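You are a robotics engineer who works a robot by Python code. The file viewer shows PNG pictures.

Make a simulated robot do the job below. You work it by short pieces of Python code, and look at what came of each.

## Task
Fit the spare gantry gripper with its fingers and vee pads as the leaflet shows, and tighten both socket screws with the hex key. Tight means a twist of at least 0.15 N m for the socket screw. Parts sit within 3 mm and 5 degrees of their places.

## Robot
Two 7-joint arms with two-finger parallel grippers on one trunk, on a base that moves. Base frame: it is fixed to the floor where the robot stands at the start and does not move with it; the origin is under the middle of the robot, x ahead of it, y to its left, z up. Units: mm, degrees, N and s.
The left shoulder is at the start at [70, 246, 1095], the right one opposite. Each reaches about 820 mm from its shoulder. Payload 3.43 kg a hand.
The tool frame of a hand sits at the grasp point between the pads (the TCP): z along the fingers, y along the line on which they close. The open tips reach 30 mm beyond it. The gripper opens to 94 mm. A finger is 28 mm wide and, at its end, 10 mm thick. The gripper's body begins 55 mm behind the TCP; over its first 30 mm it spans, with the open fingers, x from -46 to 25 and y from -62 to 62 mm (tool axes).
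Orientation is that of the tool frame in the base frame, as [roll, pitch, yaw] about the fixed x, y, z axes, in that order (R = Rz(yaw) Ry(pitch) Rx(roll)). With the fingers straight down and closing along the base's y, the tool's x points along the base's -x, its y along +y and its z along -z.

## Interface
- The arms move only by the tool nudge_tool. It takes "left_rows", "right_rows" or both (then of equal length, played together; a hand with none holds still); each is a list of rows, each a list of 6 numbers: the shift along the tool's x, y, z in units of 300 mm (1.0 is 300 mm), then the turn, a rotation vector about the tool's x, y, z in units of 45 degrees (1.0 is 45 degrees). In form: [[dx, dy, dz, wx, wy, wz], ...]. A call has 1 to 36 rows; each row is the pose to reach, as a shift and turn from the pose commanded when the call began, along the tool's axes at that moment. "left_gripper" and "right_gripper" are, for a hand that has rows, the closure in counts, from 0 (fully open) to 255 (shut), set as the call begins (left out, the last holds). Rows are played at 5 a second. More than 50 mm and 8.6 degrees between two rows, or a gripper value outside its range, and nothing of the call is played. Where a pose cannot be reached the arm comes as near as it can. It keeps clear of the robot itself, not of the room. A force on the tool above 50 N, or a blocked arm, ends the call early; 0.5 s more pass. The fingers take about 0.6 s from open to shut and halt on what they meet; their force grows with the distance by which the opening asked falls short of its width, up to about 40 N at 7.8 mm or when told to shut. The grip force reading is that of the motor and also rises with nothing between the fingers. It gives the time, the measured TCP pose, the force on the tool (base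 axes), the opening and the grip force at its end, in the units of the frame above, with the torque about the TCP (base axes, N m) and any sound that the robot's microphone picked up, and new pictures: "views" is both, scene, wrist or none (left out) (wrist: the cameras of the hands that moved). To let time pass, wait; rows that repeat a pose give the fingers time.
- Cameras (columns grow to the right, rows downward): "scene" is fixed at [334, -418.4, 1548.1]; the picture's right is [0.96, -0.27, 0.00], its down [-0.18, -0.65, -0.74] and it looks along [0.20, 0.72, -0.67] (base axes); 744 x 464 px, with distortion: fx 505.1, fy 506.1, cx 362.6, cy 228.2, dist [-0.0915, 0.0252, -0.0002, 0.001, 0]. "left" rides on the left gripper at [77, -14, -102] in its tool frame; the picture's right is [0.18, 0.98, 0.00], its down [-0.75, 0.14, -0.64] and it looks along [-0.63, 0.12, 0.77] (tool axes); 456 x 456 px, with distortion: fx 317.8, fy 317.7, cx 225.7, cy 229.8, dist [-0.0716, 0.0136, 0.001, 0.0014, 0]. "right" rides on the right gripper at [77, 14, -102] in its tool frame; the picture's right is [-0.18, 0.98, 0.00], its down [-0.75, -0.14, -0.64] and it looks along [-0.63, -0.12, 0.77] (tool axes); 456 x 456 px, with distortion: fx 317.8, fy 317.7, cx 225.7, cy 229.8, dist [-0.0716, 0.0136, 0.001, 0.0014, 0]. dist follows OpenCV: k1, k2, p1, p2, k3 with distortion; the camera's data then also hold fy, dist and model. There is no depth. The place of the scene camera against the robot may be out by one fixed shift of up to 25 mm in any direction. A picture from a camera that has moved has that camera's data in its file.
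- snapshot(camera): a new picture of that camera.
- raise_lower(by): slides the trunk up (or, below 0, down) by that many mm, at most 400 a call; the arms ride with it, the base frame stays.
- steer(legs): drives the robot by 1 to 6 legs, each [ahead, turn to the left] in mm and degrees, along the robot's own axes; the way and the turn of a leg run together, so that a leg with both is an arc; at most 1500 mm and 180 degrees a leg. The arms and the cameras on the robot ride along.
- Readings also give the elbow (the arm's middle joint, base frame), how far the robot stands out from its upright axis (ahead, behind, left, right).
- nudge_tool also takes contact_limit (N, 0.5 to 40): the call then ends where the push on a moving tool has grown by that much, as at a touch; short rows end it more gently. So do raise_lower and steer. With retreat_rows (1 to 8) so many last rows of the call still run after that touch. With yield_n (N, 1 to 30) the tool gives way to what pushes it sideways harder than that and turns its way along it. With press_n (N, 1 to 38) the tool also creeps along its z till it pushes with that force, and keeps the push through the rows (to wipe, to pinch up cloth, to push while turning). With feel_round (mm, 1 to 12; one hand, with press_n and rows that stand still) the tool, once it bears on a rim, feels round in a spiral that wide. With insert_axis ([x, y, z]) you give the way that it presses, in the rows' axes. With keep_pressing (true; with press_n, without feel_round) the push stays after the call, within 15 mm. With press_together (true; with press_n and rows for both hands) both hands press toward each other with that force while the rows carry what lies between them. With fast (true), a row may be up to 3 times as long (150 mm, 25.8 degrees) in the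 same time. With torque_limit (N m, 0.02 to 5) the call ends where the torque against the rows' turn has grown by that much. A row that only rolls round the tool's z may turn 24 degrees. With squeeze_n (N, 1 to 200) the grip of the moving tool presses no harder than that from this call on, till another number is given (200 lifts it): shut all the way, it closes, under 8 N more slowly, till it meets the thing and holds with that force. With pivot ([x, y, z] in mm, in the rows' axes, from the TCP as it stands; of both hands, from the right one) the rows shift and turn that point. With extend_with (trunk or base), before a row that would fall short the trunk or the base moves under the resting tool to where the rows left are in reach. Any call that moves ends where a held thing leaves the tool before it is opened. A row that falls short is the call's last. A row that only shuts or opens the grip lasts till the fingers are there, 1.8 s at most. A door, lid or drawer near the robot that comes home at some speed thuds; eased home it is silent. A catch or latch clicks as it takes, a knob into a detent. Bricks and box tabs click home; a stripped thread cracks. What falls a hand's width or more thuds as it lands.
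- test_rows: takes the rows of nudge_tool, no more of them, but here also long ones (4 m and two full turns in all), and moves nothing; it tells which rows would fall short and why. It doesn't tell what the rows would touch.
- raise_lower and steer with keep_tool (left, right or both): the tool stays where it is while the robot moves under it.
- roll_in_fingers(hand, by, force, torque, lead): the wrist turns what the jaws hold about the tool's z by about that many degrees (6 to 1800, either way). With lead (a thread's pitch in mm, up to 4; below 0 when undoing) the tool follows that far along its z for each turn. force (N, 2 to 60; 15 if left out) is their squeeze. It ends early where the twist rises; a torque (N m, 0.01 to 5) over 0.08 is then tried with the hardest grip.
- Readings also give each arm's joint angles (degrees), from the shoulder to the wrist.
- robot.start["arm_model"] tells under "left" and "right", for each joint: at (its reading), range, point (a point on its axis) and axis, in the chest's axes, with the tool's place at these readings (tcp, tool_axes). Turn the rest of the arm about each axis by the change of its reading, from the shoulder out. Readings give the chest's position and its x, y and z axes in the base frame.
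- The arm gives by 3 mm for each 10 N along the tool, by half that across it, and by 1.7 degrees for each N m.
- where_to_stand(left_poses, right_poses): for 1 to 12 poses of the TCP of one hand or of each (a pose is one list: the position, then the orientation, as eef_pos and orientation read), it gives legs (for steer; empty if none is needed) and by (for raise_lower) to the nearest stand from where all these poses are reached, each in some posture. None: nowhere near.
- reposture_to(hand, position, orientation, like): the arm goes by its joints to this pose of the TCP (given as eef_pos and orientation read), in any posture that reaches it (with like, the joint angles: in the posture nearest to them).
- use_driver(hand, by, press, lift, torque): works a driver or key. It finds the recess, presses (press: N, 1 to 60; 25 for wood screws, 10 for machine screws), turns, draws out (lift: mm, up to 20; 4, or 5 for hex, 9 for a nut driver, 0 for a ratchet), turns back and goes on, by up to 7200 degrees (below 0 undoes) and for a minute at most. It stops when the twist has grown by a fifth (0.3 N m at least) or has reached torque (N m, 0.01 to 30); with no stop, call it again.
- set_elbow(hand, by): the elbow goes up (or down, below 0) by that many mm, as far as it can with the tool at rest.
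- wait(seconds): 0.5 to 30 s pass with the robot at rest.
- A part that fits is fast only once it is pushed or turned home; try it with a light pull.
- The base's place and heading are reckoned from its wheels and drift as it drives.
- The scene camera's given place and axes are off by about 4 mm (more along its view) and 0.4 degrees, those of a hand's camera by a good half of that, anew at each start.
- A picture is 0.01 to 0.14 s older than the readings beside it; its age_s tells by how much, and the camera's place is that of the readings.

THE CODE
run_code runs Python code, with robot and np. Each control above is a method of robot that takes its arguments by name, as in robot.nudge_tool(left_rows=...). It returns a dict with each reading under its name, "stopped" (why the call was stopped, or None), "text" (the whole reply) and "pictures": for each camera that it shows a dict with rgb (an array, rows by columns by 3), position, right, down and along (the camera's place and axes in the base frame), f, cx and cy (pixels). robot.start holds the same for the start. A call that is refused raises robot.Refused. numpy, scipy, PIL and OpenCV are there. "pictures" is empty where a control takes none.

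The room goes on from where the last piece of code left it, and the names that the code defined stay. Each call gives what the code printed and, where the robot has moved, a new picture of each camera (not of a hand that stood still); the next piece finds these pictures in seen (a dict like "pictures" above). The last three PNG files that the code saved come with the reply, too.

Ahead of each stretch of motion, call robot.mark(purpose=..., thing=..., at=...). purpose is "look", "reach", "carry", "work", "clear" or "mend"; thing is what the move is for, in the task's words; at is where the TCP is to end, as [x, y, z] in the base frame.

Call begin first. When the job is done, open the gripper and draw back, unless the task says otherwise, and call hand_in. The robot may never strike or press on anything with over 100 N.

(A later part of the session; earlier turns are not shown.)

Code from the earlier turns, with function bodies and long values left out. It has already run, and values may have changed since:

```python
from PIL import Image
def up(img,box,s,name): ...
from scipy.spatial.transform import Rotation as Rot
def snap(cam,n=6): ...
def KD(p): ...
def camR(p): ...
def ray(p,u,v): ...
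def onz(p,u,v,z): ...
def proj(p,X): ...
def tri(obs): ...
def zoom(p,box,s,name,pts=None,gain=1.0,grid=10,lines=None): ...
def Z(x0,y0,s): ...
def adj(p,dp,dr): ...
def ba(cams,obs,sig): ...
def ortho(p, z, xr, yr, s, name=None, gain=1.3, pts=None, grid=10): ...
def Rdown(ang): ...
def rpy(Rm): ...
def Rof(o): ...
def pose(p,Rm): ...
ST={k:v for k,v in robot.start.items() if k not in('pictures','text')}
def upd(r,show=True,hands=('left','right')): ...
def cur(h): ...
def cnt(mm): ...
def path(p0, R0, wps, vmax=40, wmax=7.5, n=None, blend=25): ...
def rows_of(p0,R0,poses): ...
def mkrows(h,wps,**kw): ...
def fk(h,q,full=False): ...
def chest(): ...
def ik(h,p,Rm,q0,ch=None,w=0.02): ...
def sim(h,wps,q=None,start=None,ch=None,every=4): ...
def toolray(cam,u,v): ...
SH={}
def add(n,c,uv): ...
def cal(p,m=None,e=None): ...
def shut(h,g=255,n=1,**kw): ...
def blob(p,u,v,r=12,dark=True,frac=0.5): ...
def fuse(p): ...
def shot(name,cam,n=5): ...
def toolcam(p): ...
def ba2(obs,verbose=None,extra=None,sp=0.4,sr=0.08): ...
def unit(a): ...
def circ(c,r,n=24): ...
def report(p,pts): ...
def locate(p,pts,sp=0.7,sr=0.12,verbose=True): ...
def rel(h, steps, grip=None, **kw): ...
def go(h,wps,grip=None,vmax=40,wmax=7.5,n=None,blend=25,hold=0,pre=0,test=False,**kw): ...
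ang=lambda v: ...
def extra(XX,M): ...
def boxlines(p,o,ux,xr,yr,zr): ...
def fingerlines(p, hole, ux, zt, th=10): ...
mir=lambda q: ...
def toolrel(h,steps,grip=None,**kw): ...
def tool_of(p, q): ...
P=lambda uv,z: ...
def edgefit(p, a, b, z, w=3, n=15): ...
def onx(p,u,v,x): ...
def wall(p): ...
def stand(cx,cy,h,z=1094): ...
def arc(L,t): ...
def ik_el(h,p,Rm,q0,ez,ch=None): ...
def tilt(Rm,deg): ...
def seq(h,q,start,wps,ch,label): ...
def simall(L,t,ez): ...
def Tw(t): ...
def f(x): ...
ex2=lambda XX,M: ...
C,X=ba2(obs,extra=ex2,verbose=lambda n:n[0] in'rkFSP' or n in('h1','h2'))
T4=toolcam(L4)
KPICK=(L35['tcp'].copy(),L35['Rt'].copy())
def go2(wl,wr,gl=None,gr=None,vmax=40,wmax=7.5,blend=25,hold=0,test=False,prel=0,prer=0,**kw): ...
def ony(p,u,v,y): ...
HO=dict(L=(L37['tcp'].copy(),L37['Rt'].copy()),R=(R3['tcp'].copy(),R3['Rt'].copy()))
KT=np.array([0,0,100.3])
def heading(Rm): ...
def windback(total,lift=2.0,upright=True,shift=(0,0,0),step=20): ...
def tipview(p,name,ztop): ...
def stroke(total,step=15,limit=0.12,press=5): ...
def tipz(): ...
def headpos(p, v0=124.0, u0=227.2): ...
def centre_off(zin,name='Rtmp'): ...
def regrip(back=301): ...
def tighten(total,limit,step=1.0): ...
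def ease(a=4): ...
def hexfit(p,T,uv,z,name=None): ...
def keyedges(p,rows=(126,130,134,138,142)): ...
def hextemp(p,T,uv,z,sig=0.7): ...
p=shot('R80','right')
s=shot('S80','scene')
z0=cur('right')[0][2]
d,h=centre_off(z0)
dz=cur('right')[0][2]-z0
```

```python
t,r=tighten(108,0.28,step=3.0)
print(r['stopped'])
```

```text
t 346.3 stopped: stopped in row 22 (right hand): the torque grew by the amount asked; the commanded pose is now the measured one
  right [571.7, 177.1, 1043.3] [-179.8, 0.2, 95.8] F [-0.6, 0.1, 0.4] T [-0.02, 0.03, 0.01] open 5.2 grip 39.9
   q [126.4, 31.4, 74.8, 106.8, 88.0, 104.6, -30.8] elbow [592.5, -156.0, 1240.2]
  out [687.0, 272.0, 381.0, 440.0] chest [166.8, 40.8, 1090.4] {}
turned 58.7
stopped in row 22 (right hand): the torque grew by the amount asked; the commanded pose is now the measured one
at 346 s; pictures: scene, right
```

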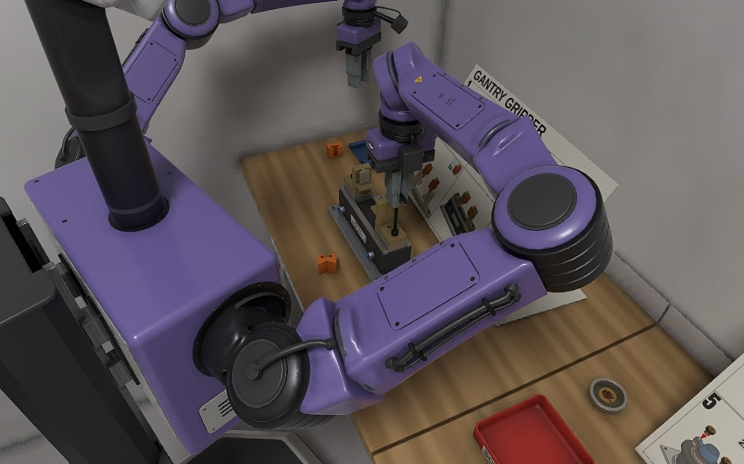

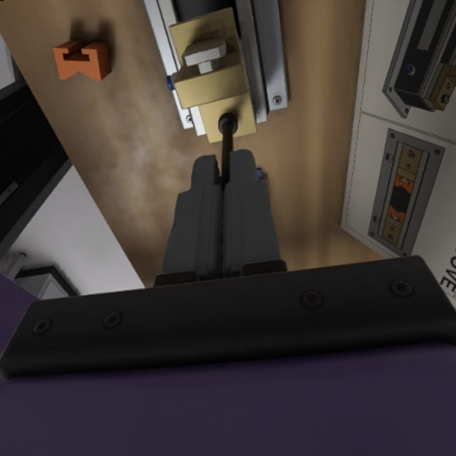

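```python
t,r=tighten(14,0.22,step=1.0)
print(r['stopped'])
```

```text
t 347.6 stopped: stopped in row 5 (right hand): the torque grew by the amount asked; the commanded pose is now the measured one
  right [571.5, 177.1, 1043.3] [-179.9, 0.1, 93.4] F [-0.5, -0.7, 1.1] T [-0.04, 0.03, 0.01] open 5.2 grip 39.6
   q [126.4, 31.3, 74.8, 106.8, 88.0, 104.6, -28.4] elbow [590.6, -159.6, 1240.1]
  out [687.0, 272.0, 381.0, 439.0] chest [166.8, 40.8, 1090.4] {}
turned 2.4
stopped in row 5 (right hand): the torque grew by the amount asked; the commanded pose is now the measured one
at 348 s; pictures: scene
```

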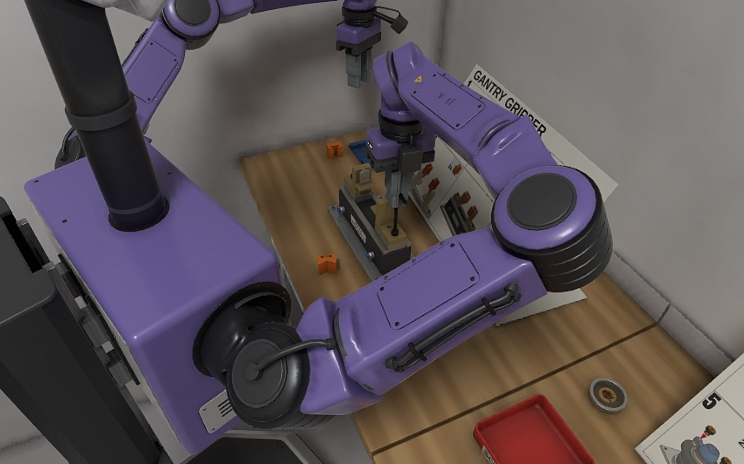

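```python
pL,RL=HO['L']; pR,RR=HO['R']
print(pL,RL.round(3),pR,RR.round(3),sep='\n')
print('KPICK',KPICK)
p0,R0=cur('right')
wr=[(p0+[0,0,25],R0),(p0+[0,0,66],R0),(pR,RR)]
q=sim('right',wr,every=2)
for p_,R_ in path(p0,R0,wr): print((p_+R_@KT).round(0),end=' ')
print()
q=sim('left',[(pL-RL[:,2]*40,RL),(pL,RL)],every=2)
```

```text
[ 576.91460818  425.06516835 1074.6476155 ]
[[ 0.127 -0.989  0.071]
 [-0.879 -0.145 -0.454]
 [ 0.46  -0.005 -0.888]]
[ 586.09972449  362.41786049 1087.90302695]
[[-0.99  -0.059 -0.127]
 [-0.141  0.45   0.882]
 [ 0.005  0.891 -0.454]]
KPICK (array([623.33179497, 569.15635706, 884.5953789 ]), array([[ 0.13402163, -0.99097181, -0.00361451],
       [-0.99097664, -0.13402738,  0.00139649],
       [-0.00186832,  0.00339474, -0.99999249]]))
0 [ 572.  177. 1062.] [128.  31.  75. 105.  89. 107. -30.] 0.0 elbow [ 588. -158. 1247.]
2 [ 572.  184. 1108.] [132.  30.  77. 101.  90. 111. -37.] 0.0 elbow [ 576. -157. 1265.]
4 [ 574.  208. 1106.] [130.  30.  80. 104.  87. 102. -40.] 0.0 elbow [ 581. -157. 1258.]
6 [ 576.  231. 1103.] [128.  31.  82. 106.  84.  92. -43.] 0.0 elbow [ 588. -159. 1248.]
8 [ 578.  255. 1100.] [124.  33.  84. 109.  81.  82. -47.] 0.0 elbow [ 595. -161. 1234.]
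10 [ 580.  279. 1098.] [120.  34.  85. 110.  78.  71. -52.] 0.0 elbow [ 604. -162. 1218.]
12 [ 581.  303. 1095.] [115.  34.  87. 110.  77.  61. -60.] 0.0 elbow [ 613. -161. 1198.]
14 [ 583.  326. 1092.] [110.  34.  89. 109.  78.  50. -70.] 0.0 elbow [ 621. -156. 1175.]
16 [ 585.  350. 1089.] [103.  33.  91. 105.  83.  42. -87.] 0.0 elbow [ 628. -146. 1148.]
18 [ 586.  362. 1088.] [ 99.  32.  94. 102.  88.  39. -99.] 0.0 elbow [ 631. -138. 1131.]
[571. 177. 962.] [571. 177. 992.] [ 575.  187. 1008.] [ 580.  206. 1008.] [ 584.  225. 1007.] [ 588.  243. 1008.] [ 591.  262. 1009.] [ 594.  281. 1010.] [ 595.  300. 1012.] [ 596.  319. 1015.] [ 595.  338. 1018.] [ 594.  355. 1021.] [ 593.  373. 1024.] [ 590.  390. 1028.] [ 587.  406. 1031.] [ 583.  422. 1035.] [ 578.  436. 1039.] [ 575.  446. 1041.] [ 573.  451. 1042.] 
0 [ 610.  546. 1075.] [131.  17.  33.  54. 114. 105. -99.] 0.0 elbow [ 285.  459. 1257.]
2 [ 598.  513. 1086.] [ 134.   22.   38.   62.  117.  104. -104.] 0.0 elbow [ 260.  473. 1266.]
4 [ 586.  478. 1098.] [ 136.   27.   42.   68.  121.  103. -110.] 0.0 elbow [ 240.  486. 1267.]
6 [ 576.  442. 1102.] [ 136.   31.   46.   73.  125.  102. -116.] 0.0 elbow [ 227.  498. 1262.]
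8 [ 577.  425. 1075.] [ 134.   32.   47.   78.  127.   96. -112.] 0.0 elbow [ 228.  503. 1255.]
at 348 s; pictures: none, as the robot has not moved
```

```python
robot.mark(purpose="carry",thing="hex key, back to the left hand and its rest",at=[float(v) for v in pR.round(0)])
p0,R0=cur('right'); R0b=R0@Rot.from_euler('z',-1.5,degrees=True).as_matrix()
wr=[(p0+[0,0,20],R0b),(p0+[0,0,68],R0b),(pR,RR)]
wl=[(pL-RL[:,2]*40,RL)]
go2(wl,wr,test=True,prel=6,vmax=32)
r=go2(wl,wr,prel=6,vmax=32,hold=1)
```

```text
19 every row is in reach
t 352.0 stopped: None
  left [574.0, 443.2, 1109.3] [-179.7, -27.2, -81.8] F [0.0, -0.4, -0.4] T [0.02, 0.02, 0.01] open 25.7 grip 0.1
   q [135.5, 31.3, 47.6, 72.3, 124.1, 104.4, -116.8] elbow [226.9, 497.6, 1262.6]
  right [587.1, 362.6, 1088.3] [116.7, -0.3, -171.6] F [0.2, 0.2, 0.2] T [0.01, -0.03, -0.02] open 5.1 grip 39.7
   q [98.7, 31.7, 93.5, 101.6, 89.5, 38.4, -100.1] elbow [630.7, -138.7, 1127.7]
  out [625.0, 272.0, 457.0, 436.0] chest [166.9, 40.6, 1090.5] {}
at 352 s; pictures: scene, right, left
```

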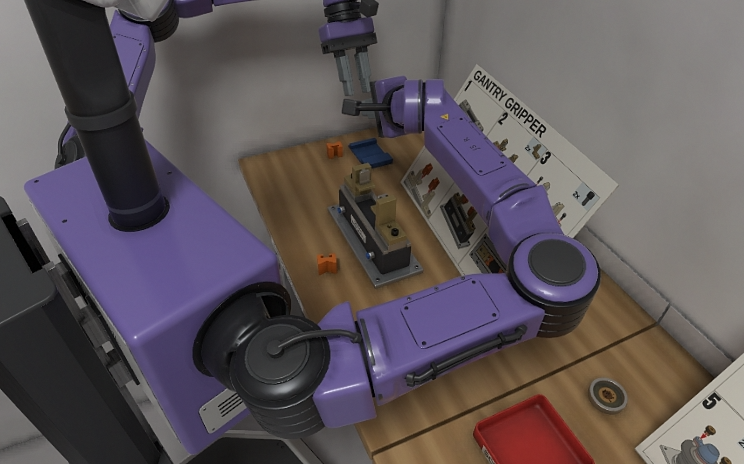

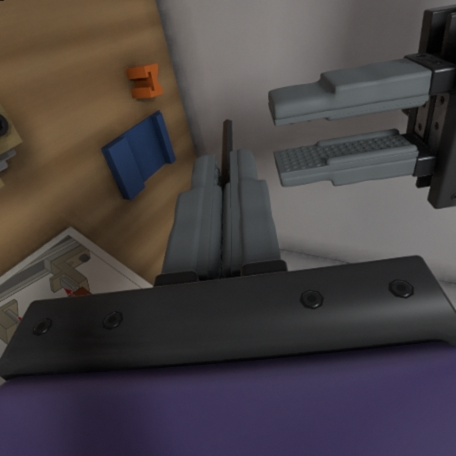

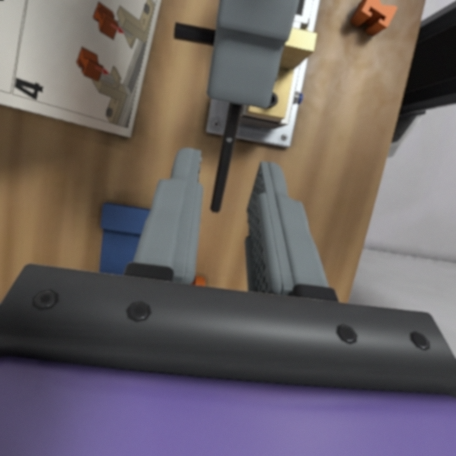

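```python
pl=shot('L81','left'); pr=shot('R81','right'); s=shot('S81','scene')
pa,Ra=cur('left'); pb,Rb=cur('right')
for z in (100.3,62.3,30,8):
    W=pb+Rb@np.array([KT[0],KT[1],z]); t=Ra.T@(W-pa); print(z,t.round(1),proj(T4,[t]).round(1))
ptsT=[Ra.T@(pb+Rb@np.array([KT[0],KT[1],z])-pa) for z in (100.3,80,62.3,45,30)]
zoom(pl,(165,10,305,230),4,'a.png',pts=list(proj(T4,ptsT)),gain=1.2)
zoom(s,(310,120,440,290),6,'b.png',gain=1.5)
zoom(pr,(90,50,190,210),6,'c.png',gain=1.6)
```

```text
100.3 [-37.3  -0.6  55.1] [[212.3 212.1]]
62.3 [ 0.7 -0.8 55.5] [[223.4 155.8]]
30 [33.  -1.  55.7] [[235.5  95. ]]
8 [55.  -1.1 55.9] [[245.6  44.8]]
at 352 s; pictures: a.png, b.png, c.png
```

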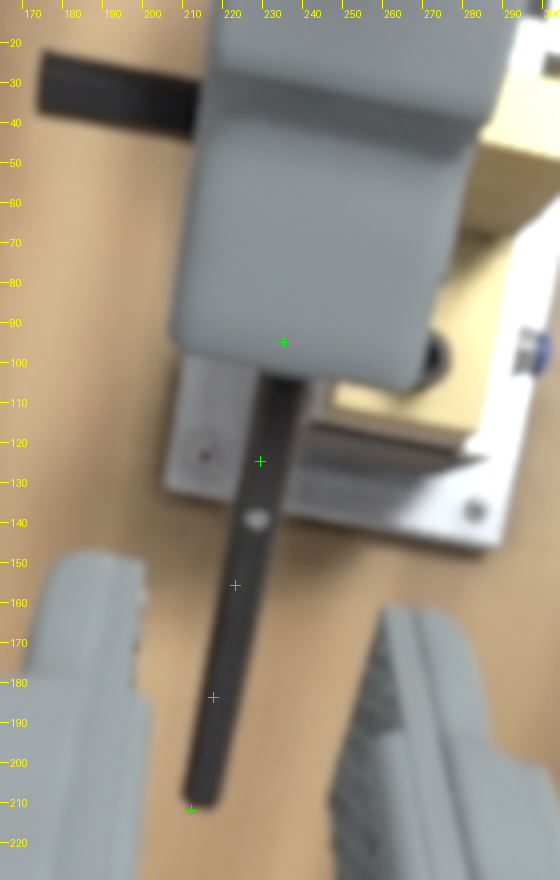

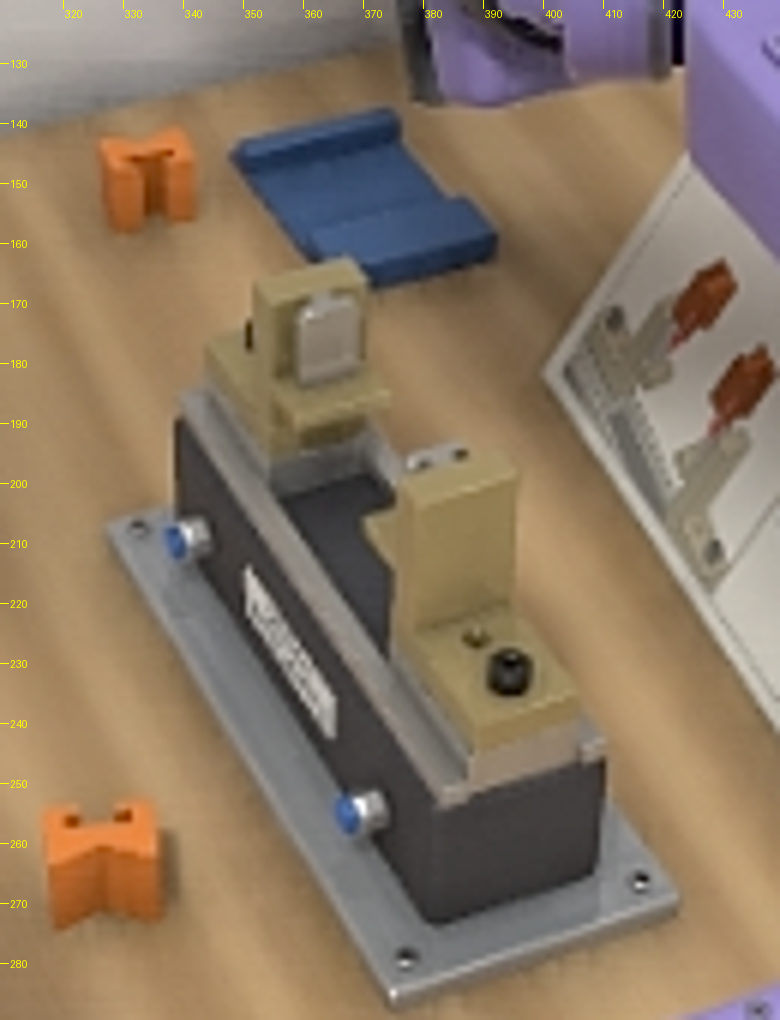

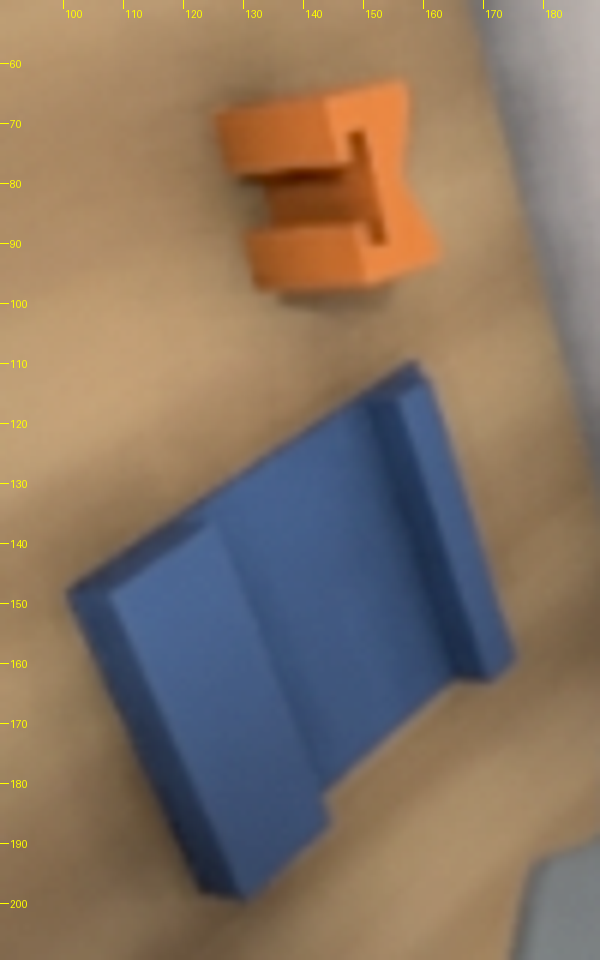

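```python
robot.mark(purpose="reach",thing="hex key, left hand takes it back",at=[float(v) for v in pL.round(0)])
toolrel('left',[[0,0.2,6],[0.3,0.3,17],[0.6,0.3,28],[0.7,0.3,35],[0.7,0.3,37]])
pl=shot('L82','left'); pa,Ra=cur('left'); pb,Rb=cur('right')
ptsT=[Ra.T@(pb+Rb@np.array([KT[0],KT[1],z])-pa) for z in (100.3,80,62.3,45,30)]
print(np.round(ptsT,1))
zoom(pl,(165,60,305,280),4,'a.png',pts=list(proj(T4,ptsT)),gain=1.2)
pr=shot('R82','right'); zoom(pr,(170,90,330,220),6,'b.png',gain=1.6)
```

```text
t 353.4 stopped: None
  left [575.7, 426.2, 1076.2] [-179.9, -27.3, -81.8] F [-0.1, 0.5, 0.8] T [-0.01, 0.01, -0.01] open 25.7 grip 0.1
   q [134.5, 32.0, 47.0, 78.1, 126.8, 96.6, -112.2] elbow [227.6, 504.2, 1255.8]
  out [615.0, 272.0, 461.0, 436.0] chest [166.7, 40.8, 1090.5] {}
[[-37.5  -1.5  17.9]
 [-17.2  -1.7  18.1]
 [  0.5  -1.8  18.3]
 [ 17.8  -1.8  18.4]
 [ 32.8  -1.9  18.6]]
at 353 s; pictures: scene, left, a.png, b.png
```

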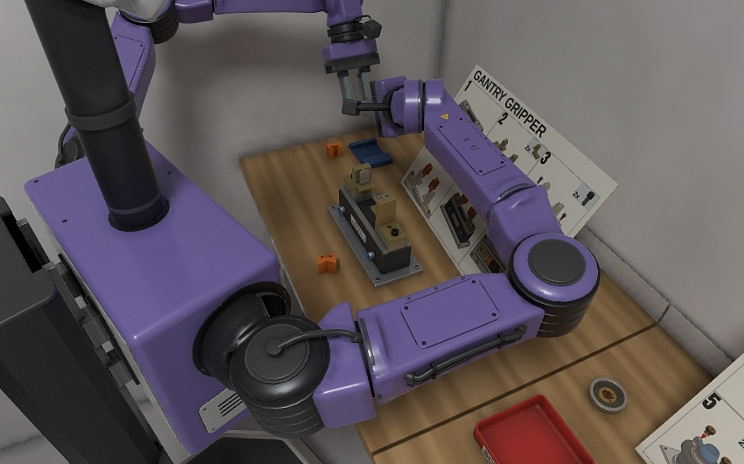

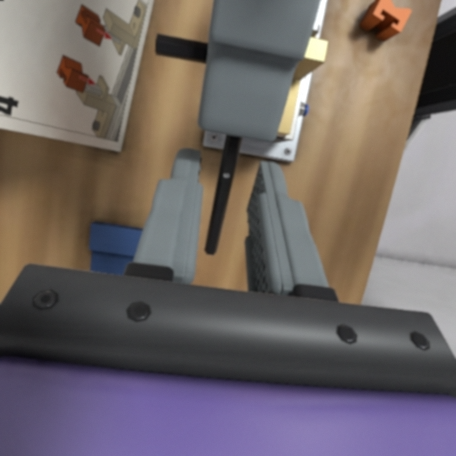

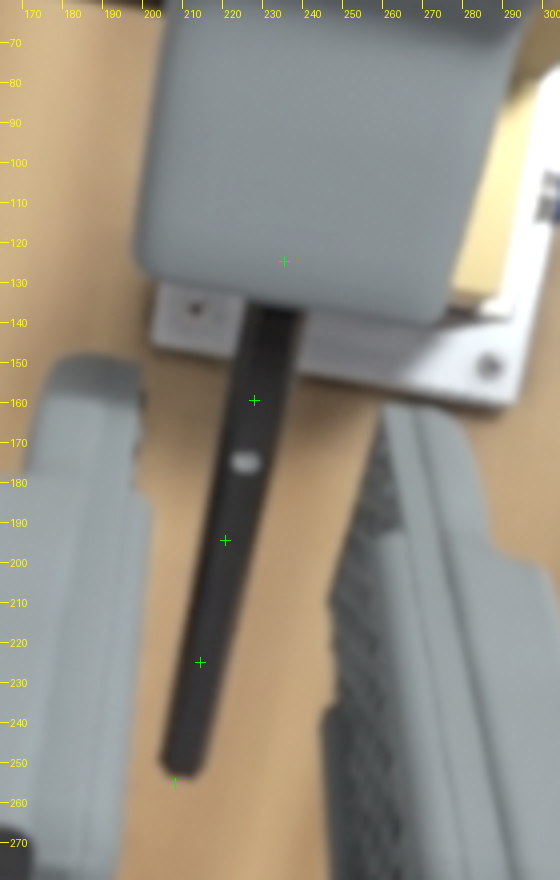

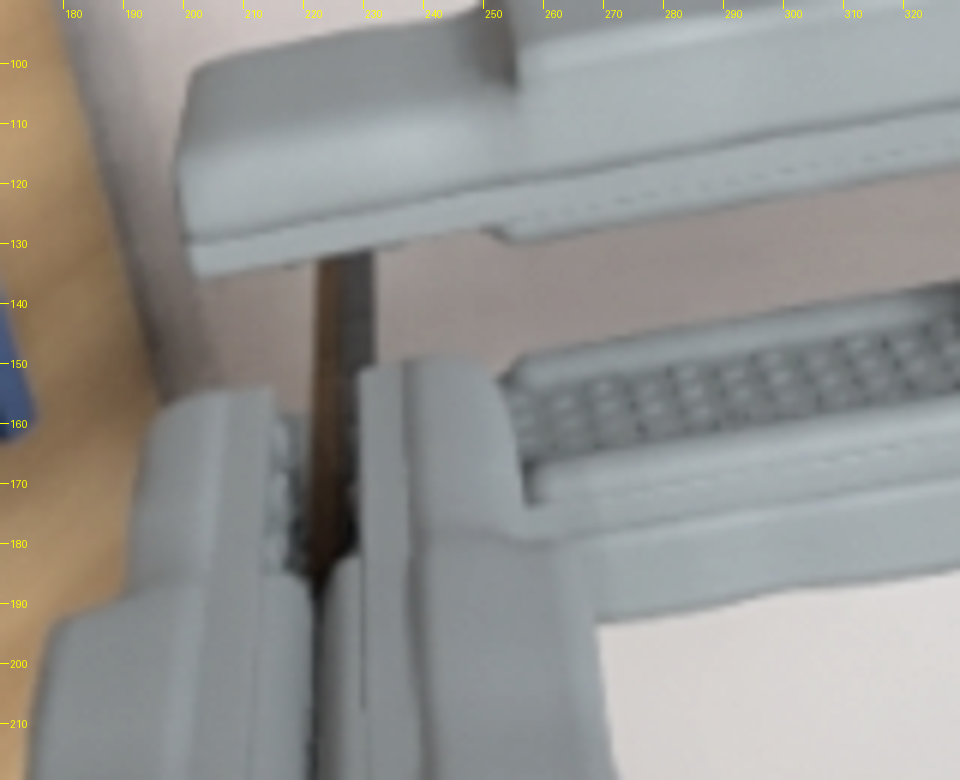

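```python
toolrel('left',[[0,-0.8,0]]*4,grip=255,squeeze_n=200)
assert 3<ST['left_opening']<7.5 and ST['left_grip_force']>25
robot.mark(purpose="clear",thing="hex key, right hand lets go",at=[float(v) for v in (cur('right')[0]-cur('right')[1][:,2]*62).round(0)])
toolrel('right',[[0,0,0],[0,0,0],[0,0,-5],[0,0,-20],[0,0,-42],[0,0,-58],[0,0,-64]],grip=cnt(30))
pl=shot('L83','left')
ptsT=[[x,0,18] for x in (-38,0,30,54)]+[[54,-30,18]]
zoom(pl,(135,10,325,280),4,'a.png',pts=list(proj(T4,ptsT)),gain=1.2)
```

```text
t 354.6 stopped: None
  left [576.8, 426.6, 1076.8] [180.0, -27.2, -81.4] F [1.2, 0.6, 0.2] T [0.01, 0.08, 0.22] open 5.7 grip 39.7
   q [134.4, 31.7, 47.0, 77.6, 126.8, 96.7, -111.9] elbow [232.4, 502.4, 1256.7]
  out [616.0, 272.0, 460.0, 436.0] chest [166.8, 40.8, 1090.5] {}
t 356.7 stopped: None
  right [592.9, 306.1, 1115.7] [116.7, -0.1, -171.8] F [-0.3, 0.4, -0.3] T [0.01, -0.02, 0.0] open 30.1 grip 0.1
   q [100.5, 42.1, 96.6, 109.4, 93.7, 42.8, -103.9] elbow [628.5, -192.5, 1138.6]
  out [616.0, 272.0, 460.0, 484.0] chest [166.7, 40.7, 1090.5] {}
at 357 s; pictures: scene, right, left, a.png
```

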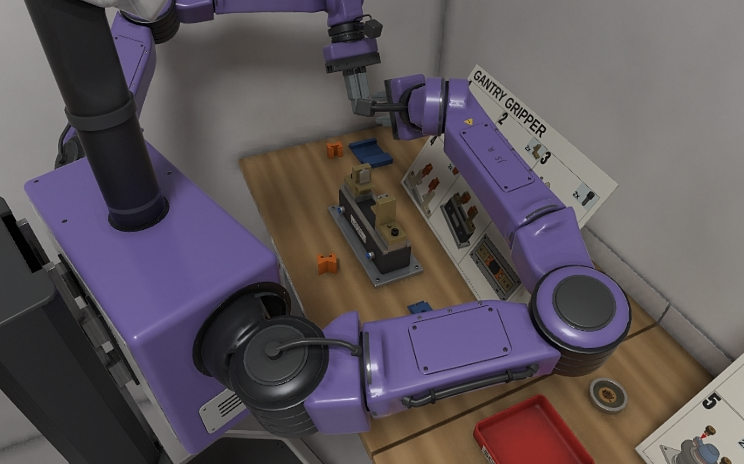

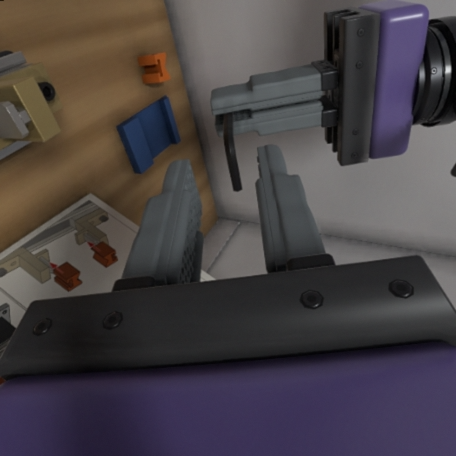

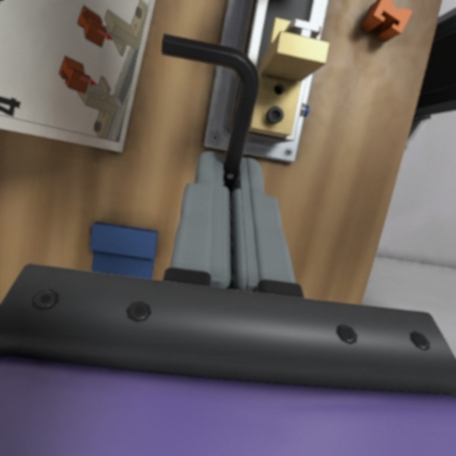

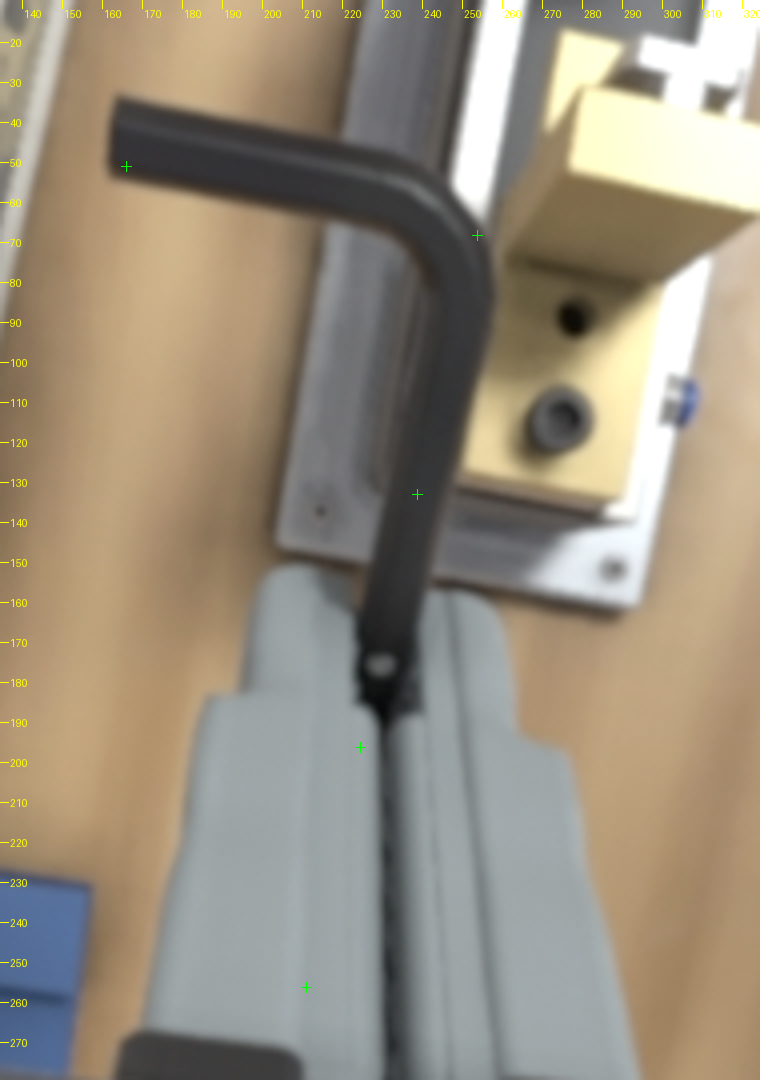

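```python
for k in ['L33','L34','L35','L36','L37']: print(k,SH[k]['tcp'].round(1),rpy(SH[k]['Rt']).round(1))
a=zoom(SH['L37'],(135,10,325,200),3,None,gain=1.2); b=zoom(SH['L83'],(135,10,325,200),3,None,gain=1.2); c=zoom(SH['L36'],(135,10,325,200),3,None,gain=1.2)
im=Image.new('RGB',(a.width*3,a.height)); im.paste(c,(0,0)); im.paste(a,(a.width,0)); im.paste(b,(2*a.width,0)); im.save('a.png')
pK,RK=KPICK
print('left'); qL=sim('left',[(pK+[0,0,70],RK),(pK+[0,0,8],RK)],every=2)
print('right'); P1c=(X['P1a']+X['P1b']+X['P1c']+X['P1d'])/4; print(P1c)
R81=Rdown(81.5)
qR=sim('right',[(np.array([500,230,1075.]),Rot.from_matrix(R81).as_matrix()),(np.array([454,208,960.]),R81),(np.array([454,208,893.]),R81),(np.array([454,208,1060.]),R81),(np.array([554,296,1060.]),Rdown(97.7)),(np.array([554,296,1000.]),Rdown(97.7))],every=3)
```

```text
L33 [625.2 569.5 920.6] [179.9   0.2 -81.5]
L34 [622.7 569.2 883.7] [179.8   0.1 -82.3]
L35 [623.3 569.2 884.6] [179.8   0.1 -82.3]
L36 [ 576.6  423.9 1075.5] [180.  -26.8 -81.7]
L37 [ 576.9  425.1 1074.6] [-179.7  -27.4  -81.8]
left
0 [ 581.  439. 1066.] [ 133.   31.   46.   76.  125.   97. -114.] 0.0 elbow [ 234.  500. 1254.]
2 [ 596.  486. 1026.] [ 129.   27.   42.   69.  120.   96. -117.] 0.0 elbow [ 258.  493. 1243.]
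4 [613. 537. 982.] [ 124.   22.   38.   61.  115.   93. -120.] 0.0 elbow [ 287.  485. 1223.]
6 [623. 569. 929.] [ 117.   19.   36.   55.  112.   87. -120.] 0.0 elbow [ 308.  483. 1193.]
8 [623. 569. 893.] [ 113.   20.   36.   55.  113.   83. -117.] 0.0 elbow [ 313.  486. 1177.]
right
[454.97569698 212.39438592 879.71310054]
0 [ 590.  304. 1114.] [103.  42.  95. 111.  90.  43. -96.] 0.0 elbow [ 625. -193. 1144.]
3 [ 574.  290. 1107.] [112.  41.  90. 116.  76.  54. -65.] 0.0 elbow [ 617. -190. 1178.]
6 [ 557.  276. 1100.] [119.  36.  88. 117.  73.  69. -45.] 0.0 elbow [ 606. -171. 1211.]
9 [ 539.  262. 1092.] [124.  30.  86. 113.  76.  83. -32.] 0.0 elbow [ 594. -146. 1237.]
12 [ 522.  248. 1085.] [126.  24.  85. 108.  82.  95. -21.] 0.0 elbow [ 584. -121. 1252.]
15 [ 505.  234. 1077.] [126.  20.  84. 103.  88. 105. -11.] 0.0 elbow [ 578. -101. 1256.]
18 [470. 216. 999.] [119.  20.  82. 113.  86.  98.   5.] 0.0 elbow [ 596.  -94. 1224.]
21 [454. 208. 907.] [110.  18.  75. 119.  78.  88.  17.] 0.0 elbow [ 610.  -77. 1183.]
24 [ 454.  208. 1017.] [121.  20.  84. 115.  88. 100.   6.] 0.0 elbow [ 593.  -97. 1232.]
27 [ 510.  257. 1060.] [123.  14.  82.  96.  88. 107. -18.] 0.0 elbow [ 578.  -72. 1246.]
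30 [ 554.  296. 1014.] [117.   9.  77.  85.  86. 103. -31.] 0.0 elbow [ 582.  -38. 1218.]
31 [ 554.  296. 1000.] [116.   9.  77.  86.  85. 101. -29.] 0.0 elbow [ 584.  -38. 1212.]
at 357 s; pictures: a.png
```

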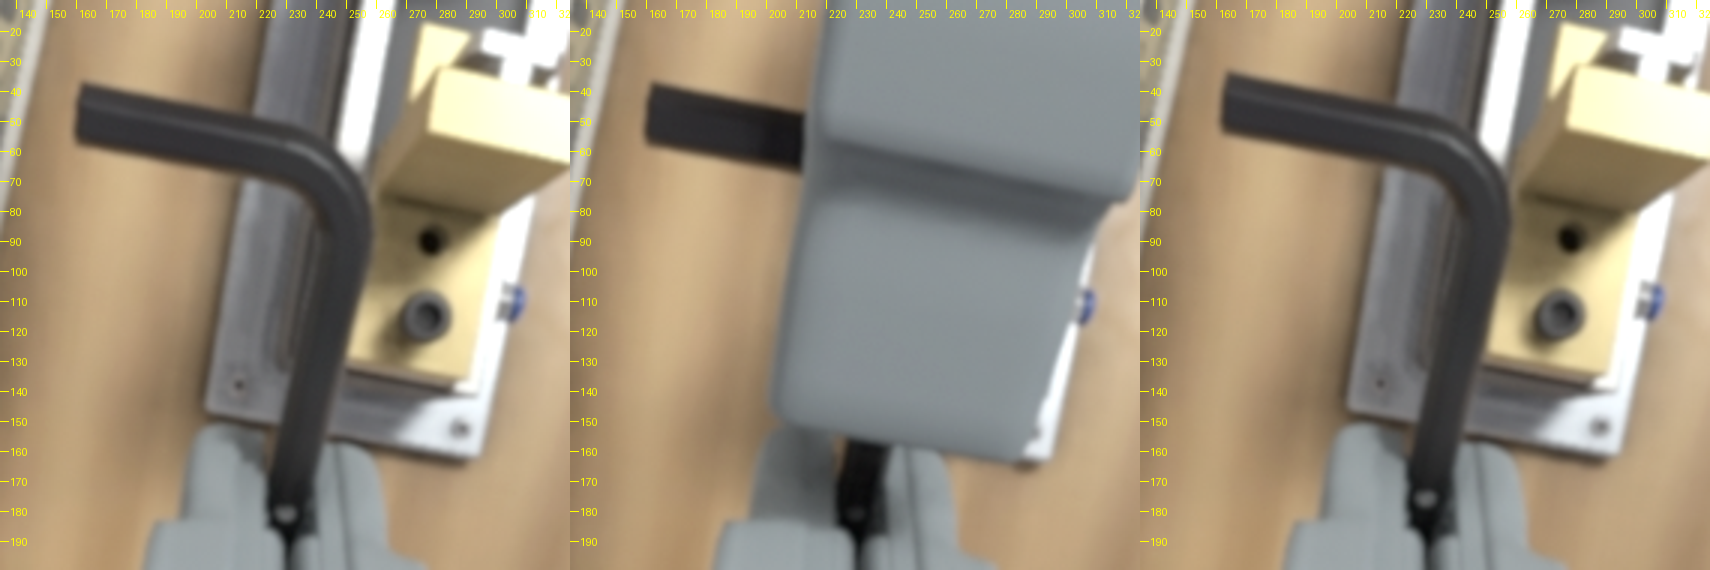

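```python
robot.mark(purpose="carry",thing="hex key, to its rest (right hand reaches for a vee pad)",at=[623,570,893])
pK2=pK-RK[:,0]*1.0
wl=[(pK2+[0,0,70],RK),(pK2+[0,0,10],RK)]
wr=[(np.array([500,232,1075.]),R81),(np.array([455,209,1010.]),R81),(np.array([454,208,950.]),R81)]
go2(wl,wr,test=True)
r=go2(wl,wr,gr=cnt(54),hold=1)
pl=shot('L84','left'); pr=shot('R84','right')
```

```text
22 every row is in reach
t 361.7 stopped: None
  left [623.1, 568.3, 894.8] [179.9, 0.2, -82.3] F [-0.5, 0.1, 0.4] T [0.02, 0.01, 0.01] open 5.7 grip 39.5
   q [113.3, 19.6, 35.9, 55.6, 112.5, 83.2, -117.3] elbow [310.9, 487.4, 1178.0]
  right [454.8, 208.4, 952.0] [-179.8, 0.2, 81.6] F [-0.1, 0.1, -0.7] T [0.02, 0.0, 0.01] open 54.3 grip 0.1
   q [116.6, 19.0, 77.9, 117.8, 84.5, 91.1, 12.6] elbow [600.3, -85.8, 1211.2]
  out [704.0, 272.0, 402.0, 375.0] chest [166.7, 40.8, 1090.4] {}
at 362 s; pictures: scene, right, left
```

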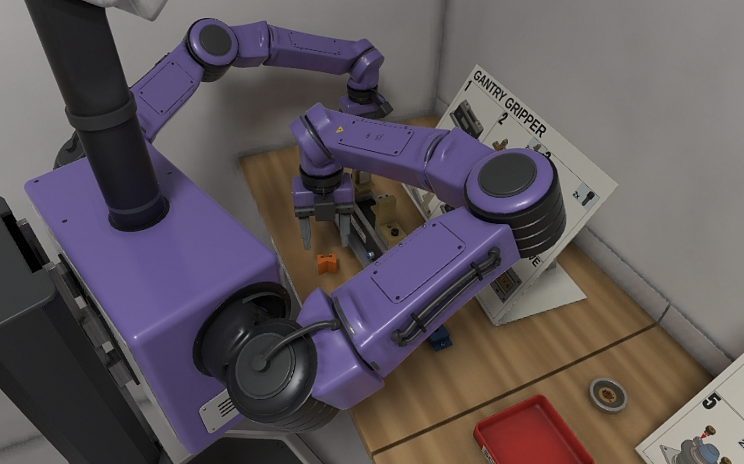

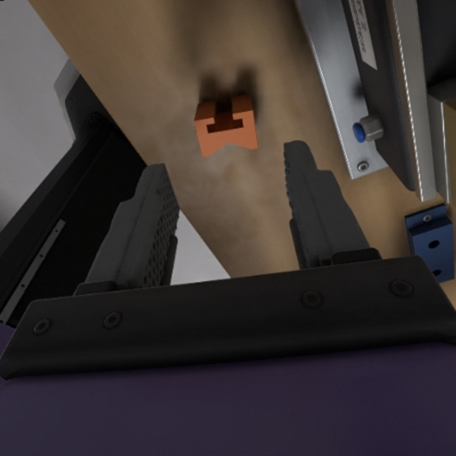

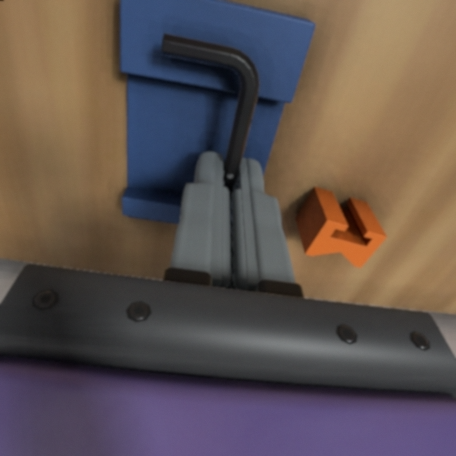

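```python
p_,_=cur('left'); dxy=(pK2-p_)[:2]; print(dxy)
rel('left',[[dxy[0],dxy[1],-z] for z in (2,4.5,6.5,8,9.5,11,12.5)],contact_limit=4)
pl=shot('L85','left')
a=zoom(SH['L35'],(100,0,400,280),2.5,None,gain=1.2); b=zoom(pl,(100,0,400,280),2.5,None,gain=1.2)
im=Image.new('RGB',(a.width*2,a.height)); im.paste(a,(0,0)); im.paste(b,(a.width,0)); im.save('a.png')
```

```text
[0.09777333 1.84733371]
t 363.8 stopped: stopped in row 7 (left hand): the force on the tool changed by as much as was asked; the commanded pose now lies on the row's line, as far along as the tool got
  left [624.1, 572.0, 886.8] [-180.0, 0.1, -82.3] F [0.0, 0.7, 1.0] T [-0.08, -0.01, 0.04] open 5.7 grip 39.6
   q [112.0, 19.7, 36.2, 54.8, 112.4, 82.6, -117.5] elbow [311.0, 489.4, 1170.3]
  out [705.0, 272.0, 402.0, 375.0] chest [166.6, 40.7, 1090.4] {}
at 364 s; pictures: scene, left, a.png
```

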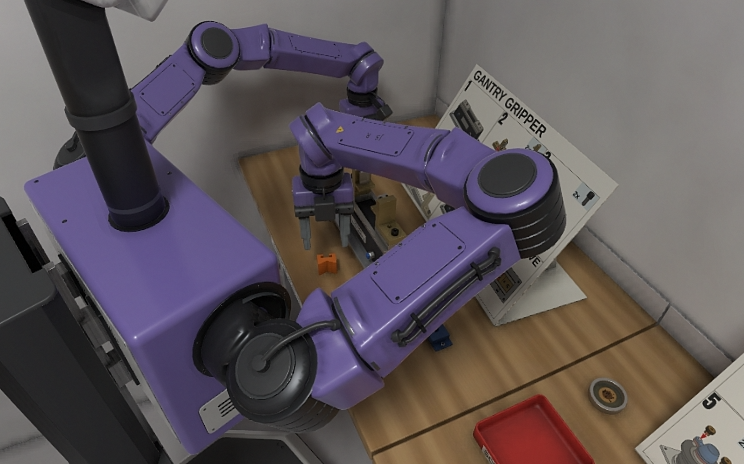

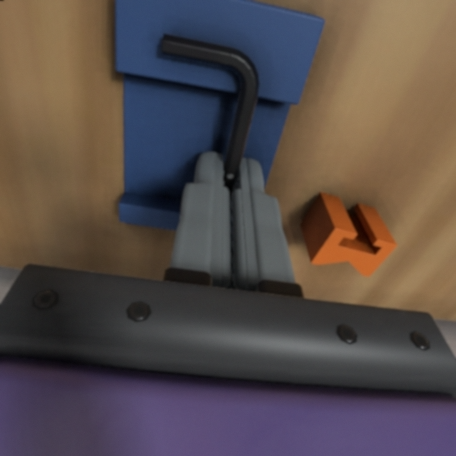

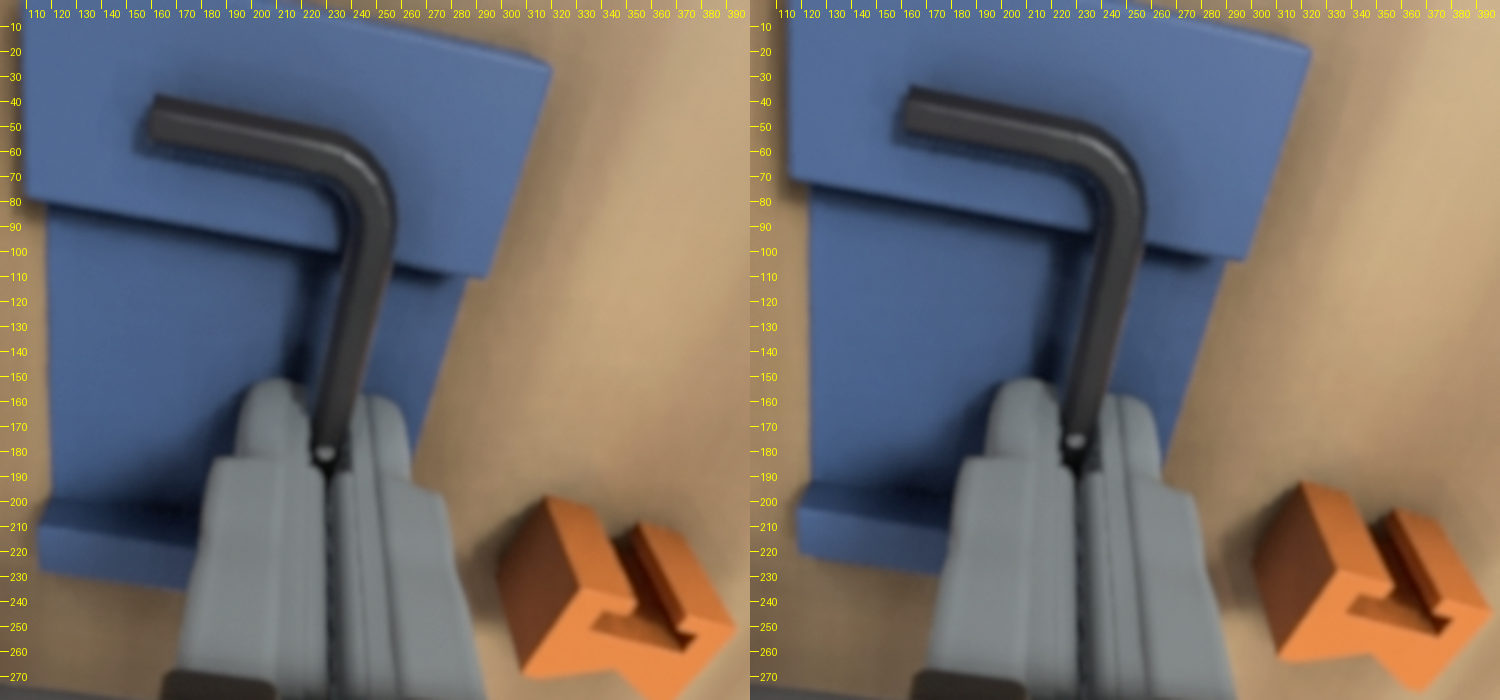

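```python
zoom(SH['L85'],(295,185,405,285),9,'a.png',gain=1.2,grid=5)
zoom(SH['L33'],(280,150,380,250),9,'b.png',gain=1.2,grid=5)
zoom(SH['R84'],(185,85,270,165),11,'c.png',gain=1.8,grid=5)
```

```text
at 364 s; pictures: a.png, b.png, c.png
```

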